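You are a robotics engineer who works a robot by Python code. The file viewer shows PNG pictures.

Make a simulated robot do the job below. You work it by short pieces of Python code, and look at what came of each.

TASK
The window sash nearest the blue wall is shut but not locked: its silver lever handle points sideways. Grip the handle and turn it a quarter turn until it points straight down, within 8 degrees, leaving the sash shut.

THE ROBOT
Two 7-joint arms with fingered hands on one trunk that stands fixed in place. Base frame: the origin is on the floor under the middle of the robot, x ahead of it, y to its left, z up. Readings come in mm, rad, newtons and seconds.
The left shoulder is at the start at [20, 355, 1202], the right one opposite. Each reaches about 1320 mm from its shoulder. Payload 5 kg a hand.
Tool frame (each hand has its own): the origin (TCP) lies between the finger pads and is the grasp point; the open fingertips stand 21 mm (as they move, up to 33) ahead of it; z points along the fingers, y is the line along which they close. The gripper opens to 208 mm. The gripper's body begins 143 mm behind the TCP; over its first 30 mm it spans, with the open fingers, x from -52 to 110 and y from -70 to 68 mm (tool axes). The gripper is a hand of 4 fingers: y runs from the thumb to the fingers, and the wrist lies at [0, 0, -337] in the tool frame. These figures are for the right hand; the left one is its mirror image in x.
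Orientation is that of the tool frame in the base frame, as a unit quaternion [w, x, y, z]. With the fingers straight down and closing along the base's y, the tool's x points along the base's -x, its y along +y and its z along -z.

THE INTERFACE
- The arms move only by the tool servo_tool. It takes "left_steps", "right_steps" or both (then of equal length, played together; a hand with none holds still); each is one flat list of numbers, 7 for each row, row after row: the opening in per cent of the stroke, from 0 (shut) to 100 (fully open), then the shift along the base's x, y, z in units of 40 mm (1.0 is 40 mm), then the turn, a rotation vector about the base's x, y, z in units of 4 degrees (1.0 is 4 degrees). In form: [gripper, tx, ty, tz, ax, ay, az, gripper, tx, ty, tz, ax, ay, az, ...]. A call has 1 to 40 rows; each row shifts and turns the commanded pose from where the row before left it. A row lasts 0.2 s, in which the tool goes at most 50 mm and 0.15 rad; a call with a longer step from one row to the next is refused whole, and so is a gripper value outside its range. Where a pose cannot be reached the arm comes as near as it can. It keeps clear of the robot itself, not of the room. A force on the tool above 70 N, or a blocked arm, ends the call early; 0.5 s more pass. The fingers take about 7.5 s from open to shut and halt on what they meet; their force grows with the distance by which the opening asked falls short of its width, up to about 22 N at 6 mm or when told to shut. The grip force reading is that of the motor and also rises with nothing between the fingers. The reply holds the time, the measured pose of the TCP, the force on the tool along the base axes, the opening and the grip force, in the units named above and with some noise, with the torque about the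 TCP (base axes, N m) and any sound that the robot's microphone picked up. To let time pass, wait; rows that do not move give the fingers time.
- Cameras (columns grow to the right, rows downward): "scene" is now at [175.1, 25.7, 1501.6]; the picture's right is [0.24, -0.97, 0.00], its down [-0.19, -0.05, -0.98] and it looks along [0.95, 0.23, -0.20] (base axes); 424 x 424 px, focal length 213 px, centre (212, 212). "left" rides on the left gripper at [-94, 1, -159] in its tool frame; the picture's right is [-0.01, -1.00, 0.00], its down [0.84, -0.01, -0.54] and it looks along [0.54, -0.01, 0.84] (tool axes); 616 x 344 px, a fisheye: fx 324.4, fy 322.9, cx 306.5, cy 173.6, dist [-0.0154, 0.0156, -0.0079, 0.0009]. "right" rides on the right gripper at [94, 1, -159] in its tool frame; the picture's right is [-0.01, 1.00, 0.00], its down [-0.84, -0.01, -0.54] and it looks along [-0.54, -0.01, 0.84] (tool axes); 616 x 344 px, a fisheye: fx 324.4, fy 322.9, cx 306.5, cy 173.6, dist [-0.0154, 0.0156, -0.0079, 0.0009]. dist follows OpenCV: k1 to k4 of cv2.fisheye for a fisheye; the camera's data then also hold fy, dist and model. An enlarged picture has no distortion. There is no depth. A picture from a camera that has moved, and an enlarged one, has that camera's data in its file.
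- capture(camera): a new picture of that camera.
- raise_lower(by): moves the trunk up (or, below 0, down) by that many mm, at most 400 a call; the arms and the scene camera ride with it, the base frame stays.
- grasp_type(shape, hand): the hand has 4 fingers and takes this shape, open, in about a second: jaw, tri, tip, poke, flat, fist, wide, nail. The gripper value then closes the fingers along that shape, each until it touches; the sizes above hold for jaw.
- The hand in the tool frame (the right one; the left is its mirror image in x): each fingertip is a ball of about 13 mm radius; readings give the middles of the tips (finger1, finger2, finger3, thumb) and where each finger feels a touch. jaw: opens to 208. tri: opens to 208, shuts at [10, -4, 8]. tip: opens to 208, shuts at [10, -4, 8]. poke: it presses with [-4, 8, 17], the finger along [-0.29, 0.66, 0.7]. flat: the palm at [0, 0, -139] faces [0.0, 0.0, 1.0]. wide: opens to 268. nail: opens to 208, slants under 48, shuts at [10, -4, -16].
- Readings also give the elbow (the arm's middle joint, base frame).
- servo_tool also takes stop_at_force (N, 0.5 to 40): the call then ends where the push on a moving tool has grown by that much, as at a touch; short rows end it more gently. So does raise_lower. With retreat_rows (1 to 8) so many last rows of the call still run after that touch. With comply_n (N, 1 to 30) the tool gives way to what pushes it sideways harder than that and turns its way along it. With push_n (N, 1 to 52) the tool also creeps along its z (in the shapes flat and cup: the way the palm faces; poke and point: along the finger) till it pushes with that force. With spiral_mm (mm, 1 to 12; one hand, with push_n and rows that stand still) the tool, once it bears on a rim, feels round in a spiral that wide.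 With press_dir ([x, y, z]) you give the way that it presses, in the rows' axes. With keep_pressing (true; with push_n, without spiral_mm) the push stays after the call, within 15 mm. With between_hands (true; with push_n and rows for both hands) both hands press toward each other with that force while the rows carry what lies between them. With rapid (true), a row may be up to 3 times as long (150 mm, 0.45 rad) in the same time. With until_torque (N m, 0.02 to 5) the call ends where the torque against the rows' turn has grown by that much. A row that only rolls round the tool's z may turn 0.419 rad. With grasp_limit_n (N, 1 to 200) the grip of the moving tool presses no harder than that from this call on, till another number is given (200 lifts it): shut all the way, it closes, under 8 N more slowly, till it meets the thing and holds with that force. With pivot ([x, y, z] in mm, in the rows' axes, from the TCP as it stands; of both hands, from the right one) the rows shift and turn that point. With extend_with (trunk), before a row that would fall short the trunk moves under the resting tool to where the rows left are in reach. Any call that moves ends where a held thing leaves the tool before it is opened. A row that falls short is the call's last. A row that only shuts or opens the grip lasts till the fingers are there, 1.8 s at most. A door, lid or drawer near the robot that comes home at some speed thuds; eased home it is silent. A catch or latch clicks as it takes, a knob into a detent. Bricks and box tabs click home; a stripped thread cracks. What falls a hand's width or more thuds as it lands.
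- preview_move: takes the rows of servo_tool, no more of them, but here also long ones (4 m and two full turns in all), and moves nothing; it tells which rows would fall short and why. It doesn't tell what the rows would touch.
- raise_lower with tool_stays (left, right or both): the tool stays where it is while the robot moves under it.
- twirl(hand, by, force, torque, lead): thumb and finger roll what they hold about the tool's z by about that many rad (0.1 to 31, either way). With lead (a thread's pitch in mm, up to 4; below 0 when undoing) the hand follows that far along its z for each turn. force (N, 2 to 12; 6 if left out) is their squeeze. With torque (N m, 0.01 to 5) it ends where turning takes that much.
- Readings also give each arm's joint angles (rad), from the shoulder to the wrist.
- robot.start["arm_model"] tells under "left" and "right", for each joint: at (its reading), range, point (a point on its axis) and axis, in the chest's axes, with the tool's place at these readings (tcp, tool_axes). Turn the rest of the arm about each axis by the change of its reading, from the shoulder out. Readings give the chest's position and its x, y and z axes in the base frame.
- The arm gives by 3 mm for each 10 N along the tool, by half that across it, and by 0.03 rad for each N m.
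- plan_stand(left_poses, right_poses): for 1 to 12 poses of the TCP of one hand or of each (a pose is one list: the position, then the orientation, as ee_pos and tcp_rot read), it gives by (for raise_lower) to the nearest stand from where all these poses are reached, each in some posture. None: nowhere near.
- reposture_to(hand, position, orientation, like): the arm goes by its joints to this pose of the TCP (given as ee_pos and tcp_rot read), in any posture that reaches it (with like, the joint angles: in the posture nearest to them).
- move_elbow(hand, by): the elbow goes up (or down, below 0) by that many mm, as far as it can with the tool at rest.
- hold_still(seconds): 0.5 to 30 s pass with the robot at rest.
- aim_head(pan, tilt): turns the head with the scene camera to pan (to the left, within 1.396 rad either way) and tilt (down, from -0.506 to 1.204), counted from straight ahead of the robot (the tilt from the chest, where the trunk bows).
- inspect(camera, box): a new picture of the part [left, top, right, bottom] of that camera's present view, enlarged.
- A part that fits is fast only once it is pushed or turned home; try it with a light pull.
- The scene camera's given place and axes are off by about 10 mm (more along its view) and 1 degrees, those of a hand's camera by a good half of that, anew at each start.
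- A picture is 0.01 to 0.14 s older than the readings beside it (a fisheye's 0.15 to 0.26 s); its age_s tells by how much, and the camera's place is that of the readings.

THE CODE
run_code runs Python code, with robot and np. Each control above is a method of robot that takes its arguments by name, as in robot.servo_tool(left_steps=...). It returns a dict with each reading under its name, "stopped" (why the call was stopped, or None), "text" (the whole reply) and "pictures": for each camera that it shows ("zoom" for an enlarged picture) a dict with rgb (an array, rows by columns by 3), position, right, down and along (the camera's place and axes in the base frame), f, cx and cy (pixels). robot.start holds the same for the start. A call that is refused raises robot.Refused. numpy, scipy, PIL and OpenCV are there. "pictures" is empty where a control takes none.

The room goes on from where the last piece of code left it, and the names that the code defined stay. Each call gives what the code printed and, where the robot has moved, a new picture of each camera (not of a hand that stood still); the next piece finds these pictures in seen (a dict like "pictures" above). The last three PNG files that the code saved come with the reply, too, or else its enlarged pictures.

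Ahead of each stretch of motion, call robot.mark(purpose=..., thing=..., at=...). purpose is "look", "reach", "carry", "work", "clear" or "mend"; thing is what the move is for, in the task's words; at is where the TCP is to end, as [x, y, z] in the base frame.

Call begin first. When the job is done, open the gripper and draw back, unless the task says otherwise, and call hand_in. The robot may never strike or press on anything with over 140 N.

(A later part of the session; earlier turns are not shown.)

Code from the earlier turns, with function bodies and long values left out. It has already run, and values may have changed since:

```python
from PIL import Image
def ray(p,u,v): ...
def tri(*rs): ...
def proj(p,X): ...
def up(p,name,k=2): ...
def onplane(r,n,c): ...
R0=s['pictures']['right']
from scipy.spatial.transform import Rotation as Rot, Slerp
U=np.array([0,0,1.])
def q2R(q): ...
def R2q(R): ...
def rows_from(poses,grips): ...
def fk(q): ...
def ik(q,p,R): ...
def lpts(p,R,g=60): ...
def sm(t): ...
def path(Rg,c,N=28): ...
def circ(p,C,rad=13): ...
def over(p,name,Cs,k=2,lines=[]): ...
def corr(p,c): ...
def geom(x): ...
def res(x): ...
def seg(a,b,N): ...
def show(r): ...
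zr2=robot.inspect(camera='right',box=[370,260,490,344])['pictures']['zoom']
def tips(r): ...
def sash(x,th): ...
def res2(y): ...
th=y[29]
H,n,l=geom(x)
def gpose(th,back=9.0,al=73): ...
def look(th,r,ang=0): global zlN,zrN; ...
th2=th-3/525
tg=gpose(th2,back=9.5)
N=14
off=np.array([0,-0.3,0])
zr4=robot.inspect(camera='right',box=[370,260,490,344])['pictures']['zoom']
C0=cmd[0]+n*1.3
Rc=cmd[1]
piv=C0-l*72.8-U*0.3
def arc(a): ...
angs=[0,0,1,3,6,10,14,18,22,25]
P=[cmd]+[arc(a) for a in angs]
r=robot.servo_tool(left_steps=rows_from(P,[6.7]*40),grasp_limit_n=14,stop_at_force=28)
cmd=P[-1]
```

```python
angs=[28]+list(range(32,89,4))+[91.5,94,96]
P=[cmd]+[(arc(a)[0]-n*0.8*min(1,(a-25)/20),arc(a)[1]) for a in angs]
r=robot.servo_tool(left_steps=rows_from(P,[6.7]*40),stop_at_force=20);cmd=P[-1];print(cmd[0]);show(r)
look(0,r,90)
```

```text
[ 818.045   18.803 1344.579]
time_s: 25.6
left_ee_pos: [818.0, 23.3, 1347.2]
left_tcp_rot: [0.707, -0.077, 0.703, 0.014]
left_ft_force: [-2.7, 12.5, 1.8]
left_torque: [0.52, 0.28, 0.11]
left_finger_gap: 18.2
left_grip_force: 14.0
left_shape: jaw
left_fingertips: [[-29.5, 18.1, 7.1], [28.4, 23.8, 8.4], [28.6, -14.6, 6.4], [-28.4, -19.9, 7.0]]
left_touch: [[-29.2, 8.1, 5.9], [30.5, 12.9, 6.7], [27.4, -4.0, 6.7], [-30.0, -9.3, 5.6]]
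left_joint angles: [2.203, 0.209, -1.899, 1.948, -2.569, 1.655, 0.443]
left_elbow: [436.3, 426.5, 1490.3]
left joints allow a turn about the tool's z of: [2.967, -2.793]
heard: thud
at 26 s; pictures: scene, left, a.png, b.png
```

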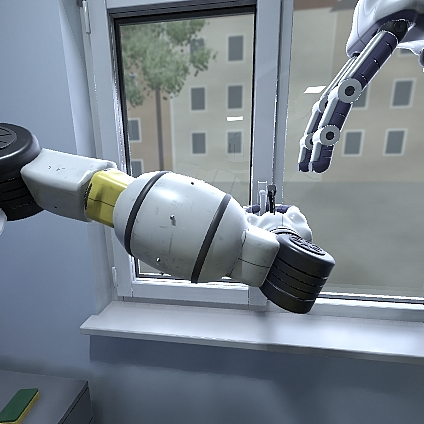

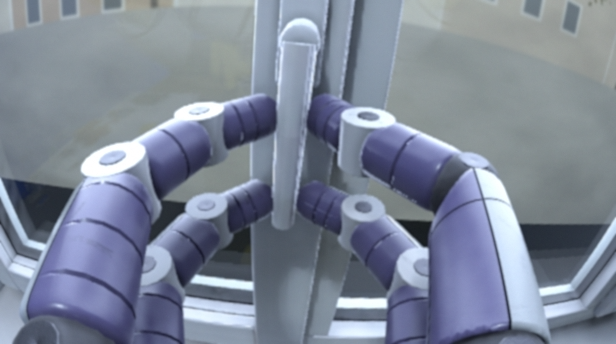

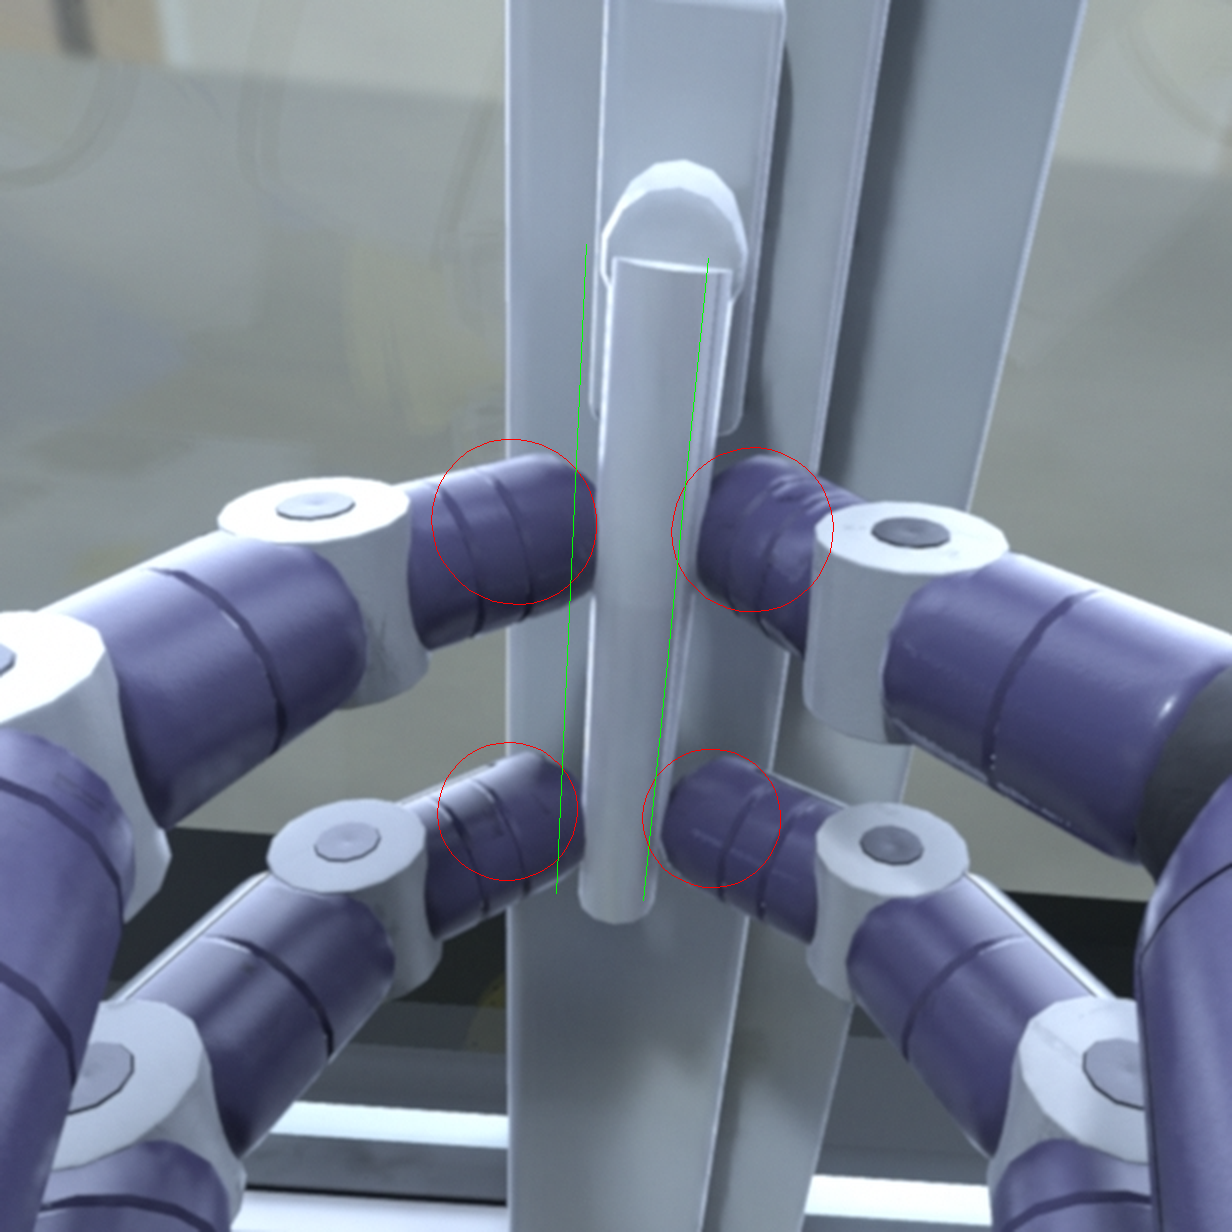

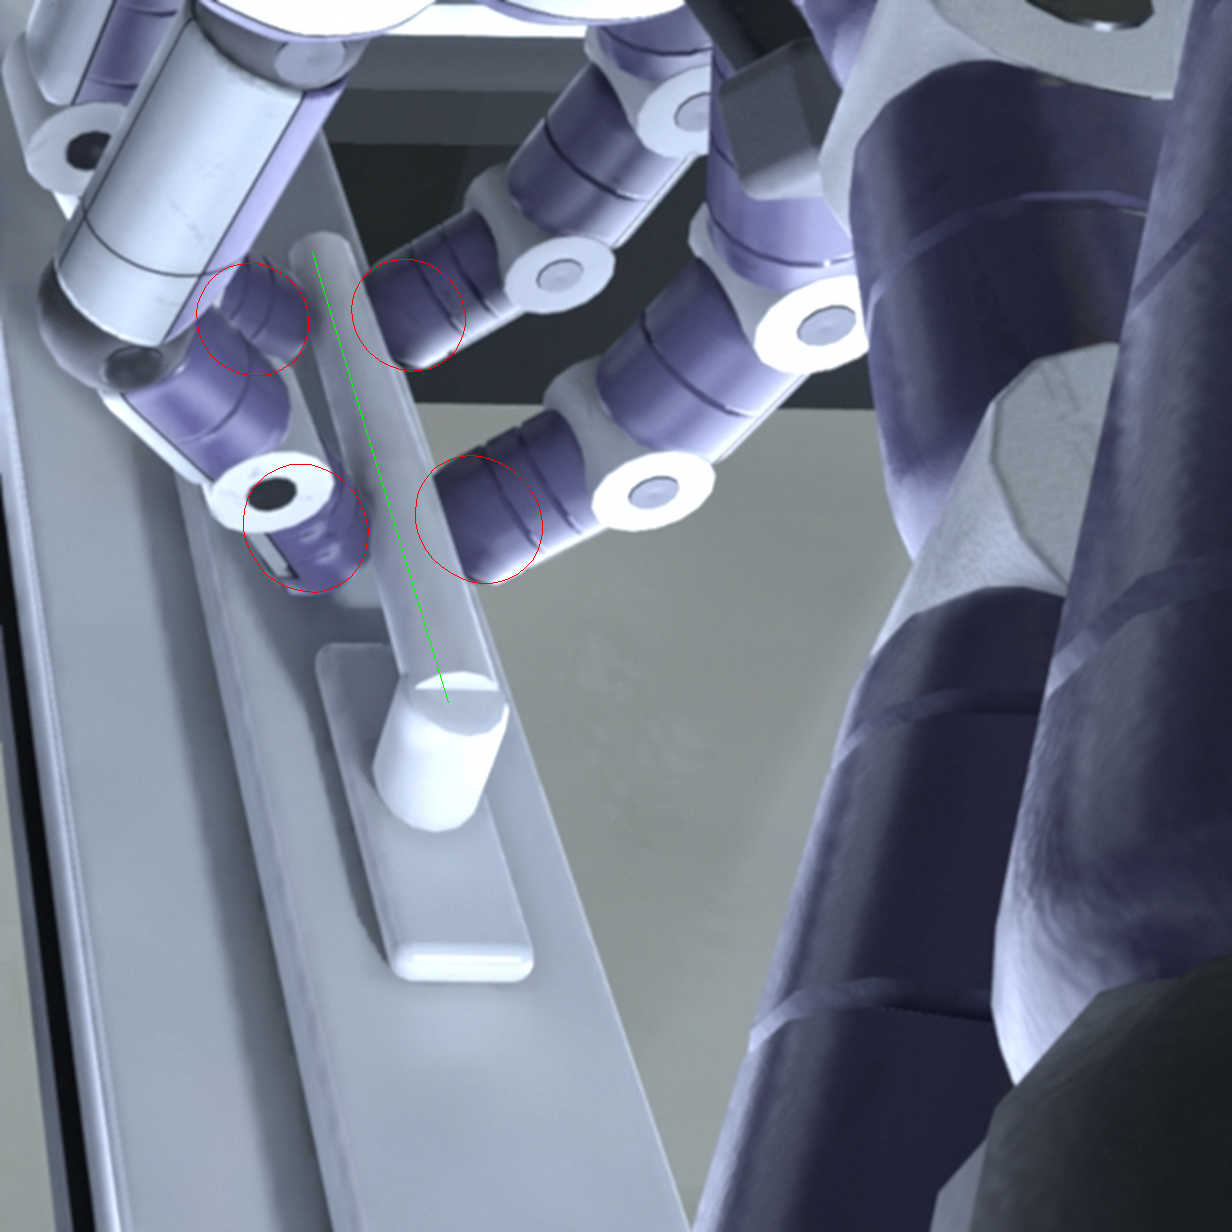

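```python
end=(cmd[0]-n*115-U*25,cmd[1])
P=[cmd]+seg(cmd,end,12)
robot.mark(purpose='clear',thing='silver lever handle',at=[float(v) for v in end[0]])
r=robot.servo_tool(left_steps=rows_from(P,[24]+[55]*12));cmd=P[-1];show(r)
look(0,r,90)
R5=robot.capture(camera='right')['pictures']['right']
Image.fromarray(np.vstack([R0['rgb'],R5['rgb']])).resize((1232,1376),Image.LANCZOS).save('c.png')
```

```text
time_s: 30.3
left_ee_pos: [705.8, 5.0, 1320.6]
left_tcp_rot: [0.708, -0.077, 0.702, 0.005]
left_ft_force: [0.2, -0.8, 0.5]
left_torque: [-0.05, -0.01, -0.01]
left_finger_gap: 113.8
left_grip_force: 0.0
left_shape: jaw
left_fingertips: [[-30.3, 68.4, 8.9], [28.7, 69.4, 9.2], [28.7, -68.8, 8.6], [-29.7, -70.1, 8.3]]
left_joint angles: [2.435, 0.075, -2.004, 2.142, -2.34, 1.709, 0.745]
left_elbow: [364.2, 360.8, 1580.1]
left joints allow a turn about the tool's z of: [2.443, -2.618]
at 30 s; pictures: scene, left, a.png, b.png, c.png
```

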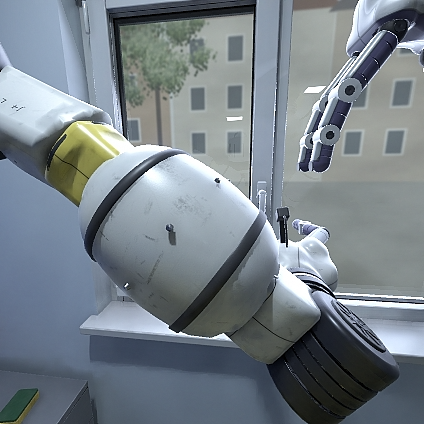

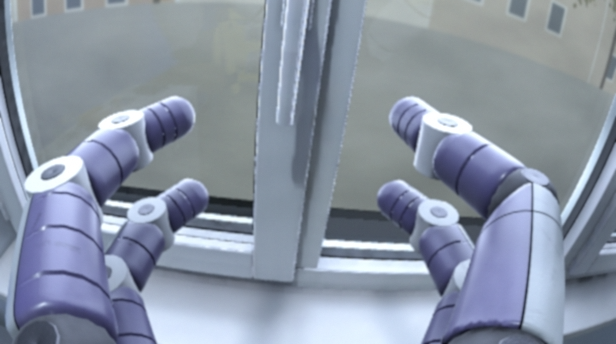

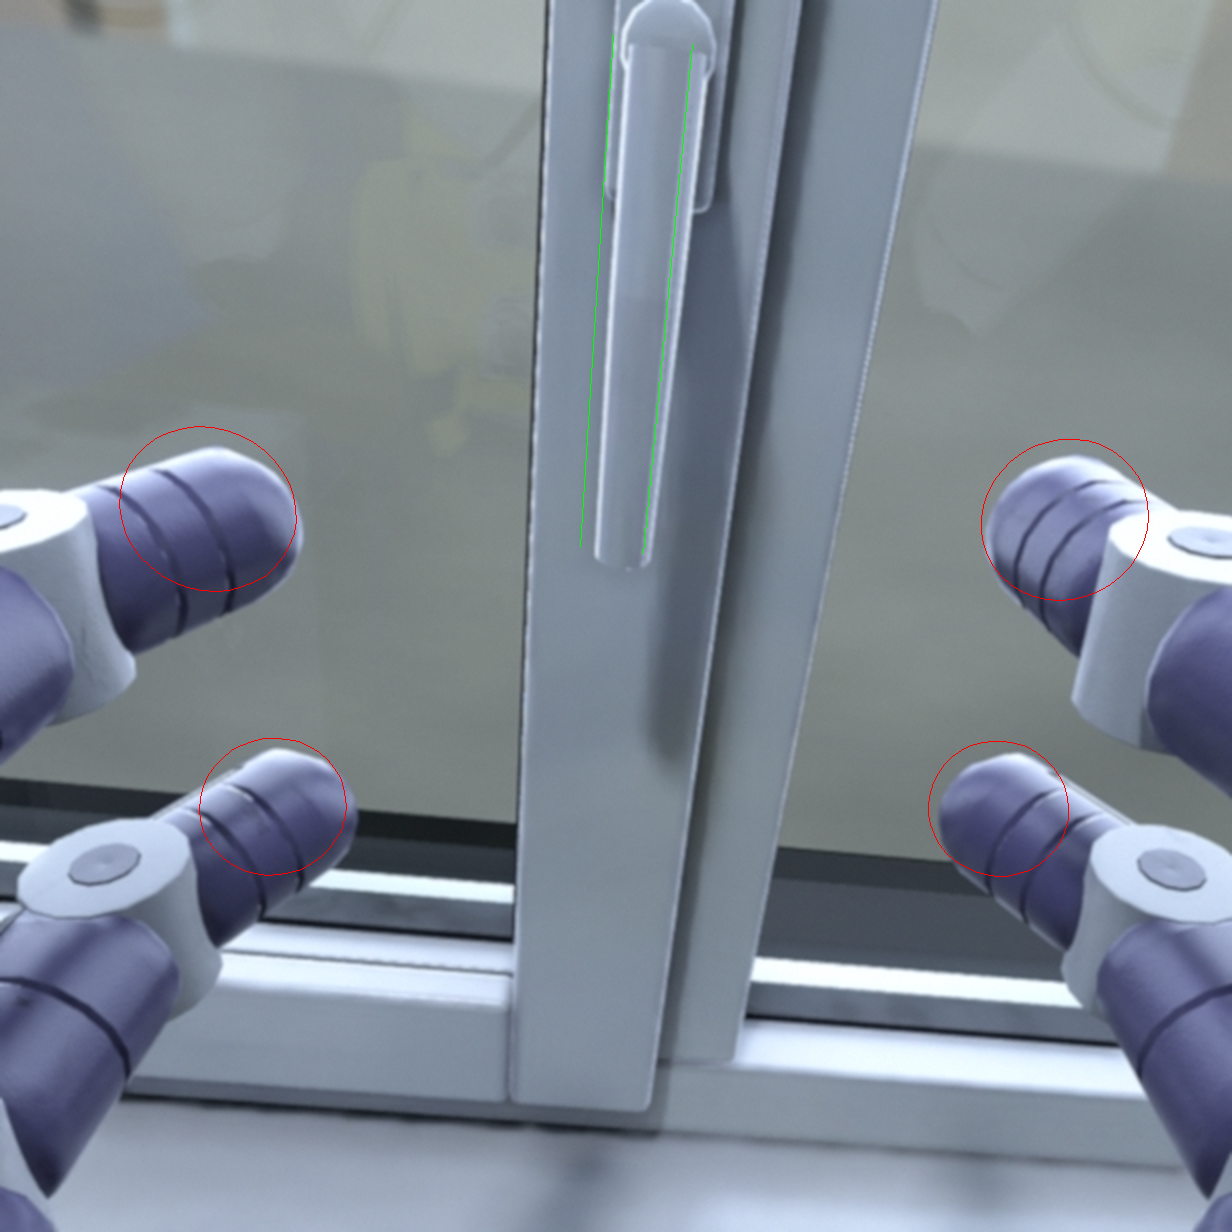

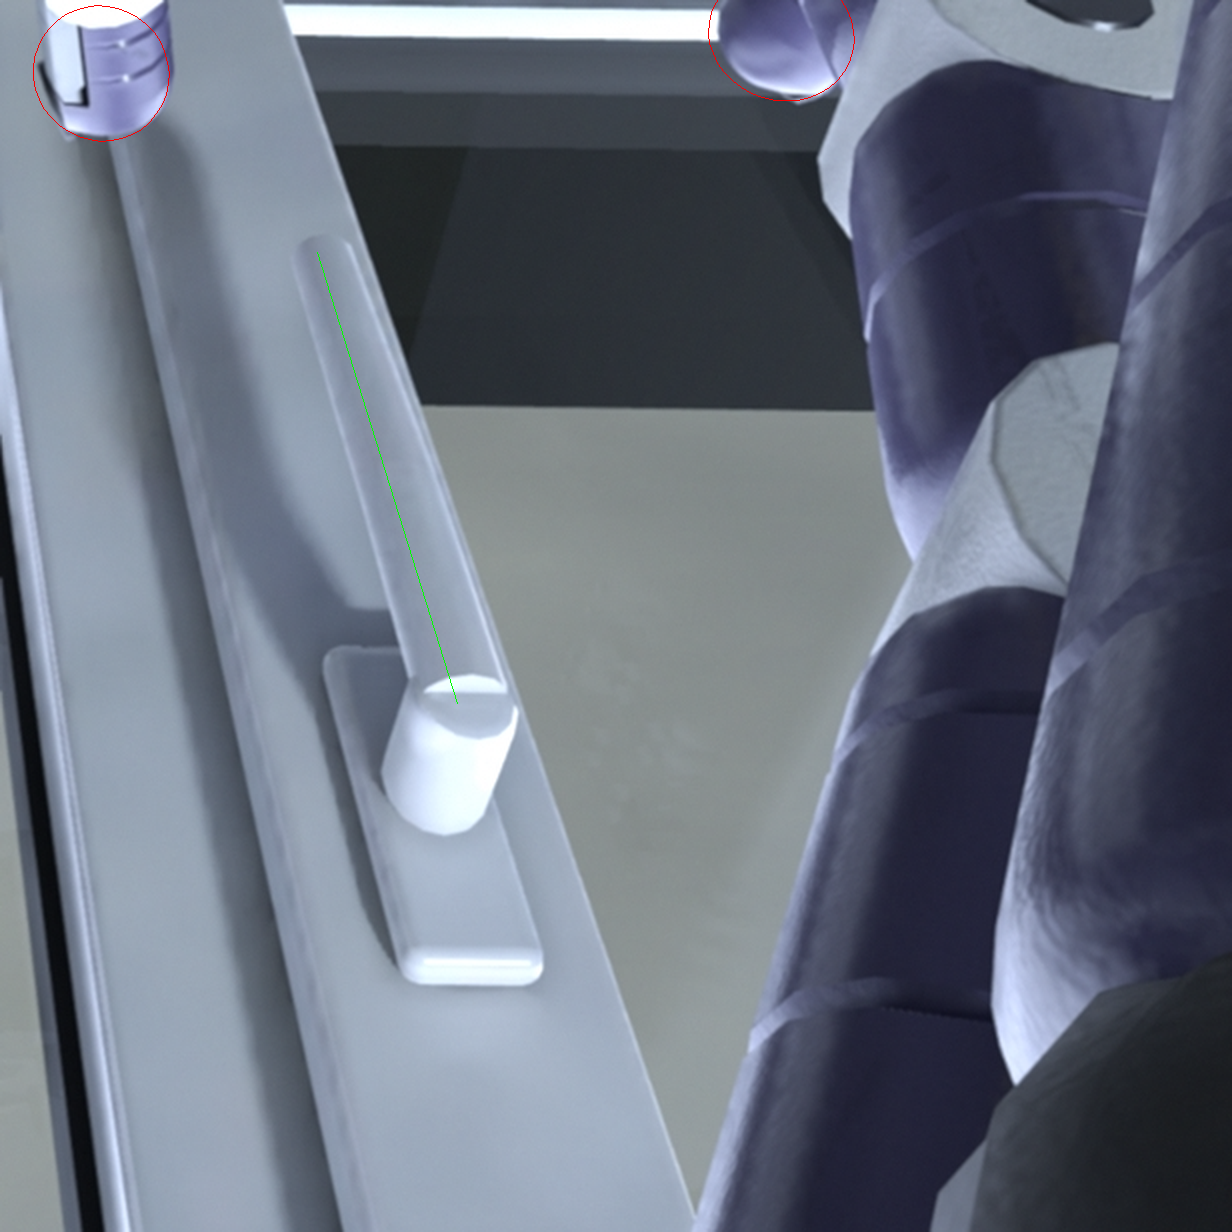

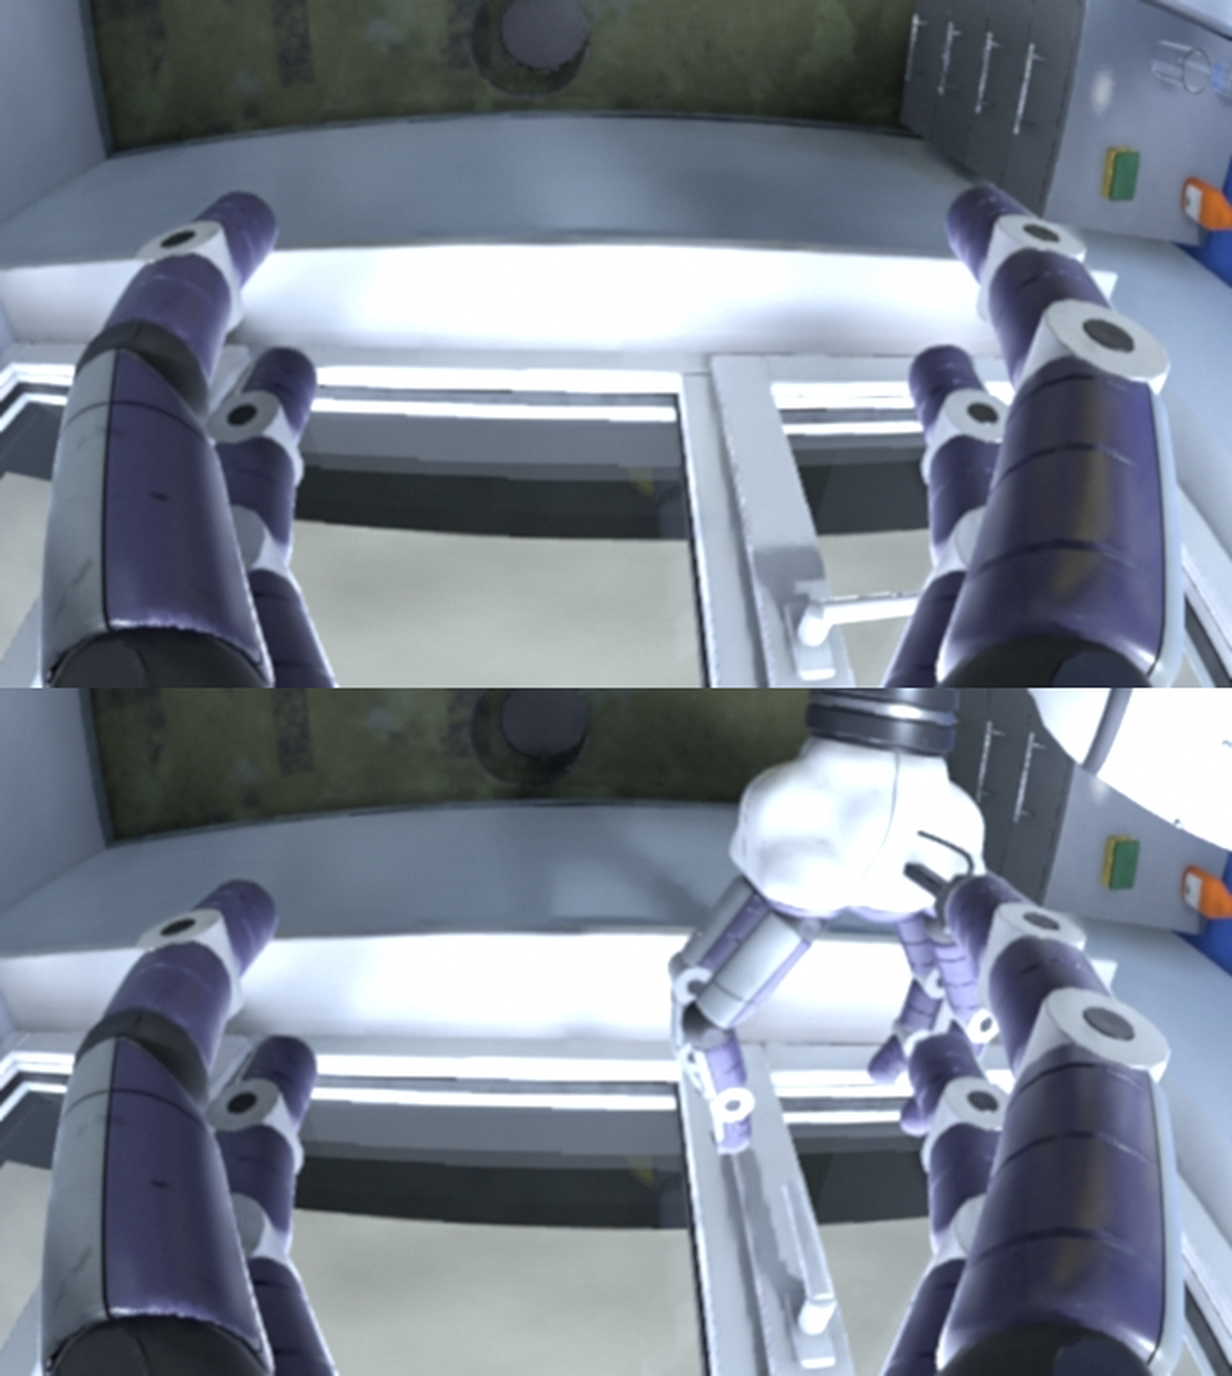

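Request:
hand_in()

```text
Handed in.
```

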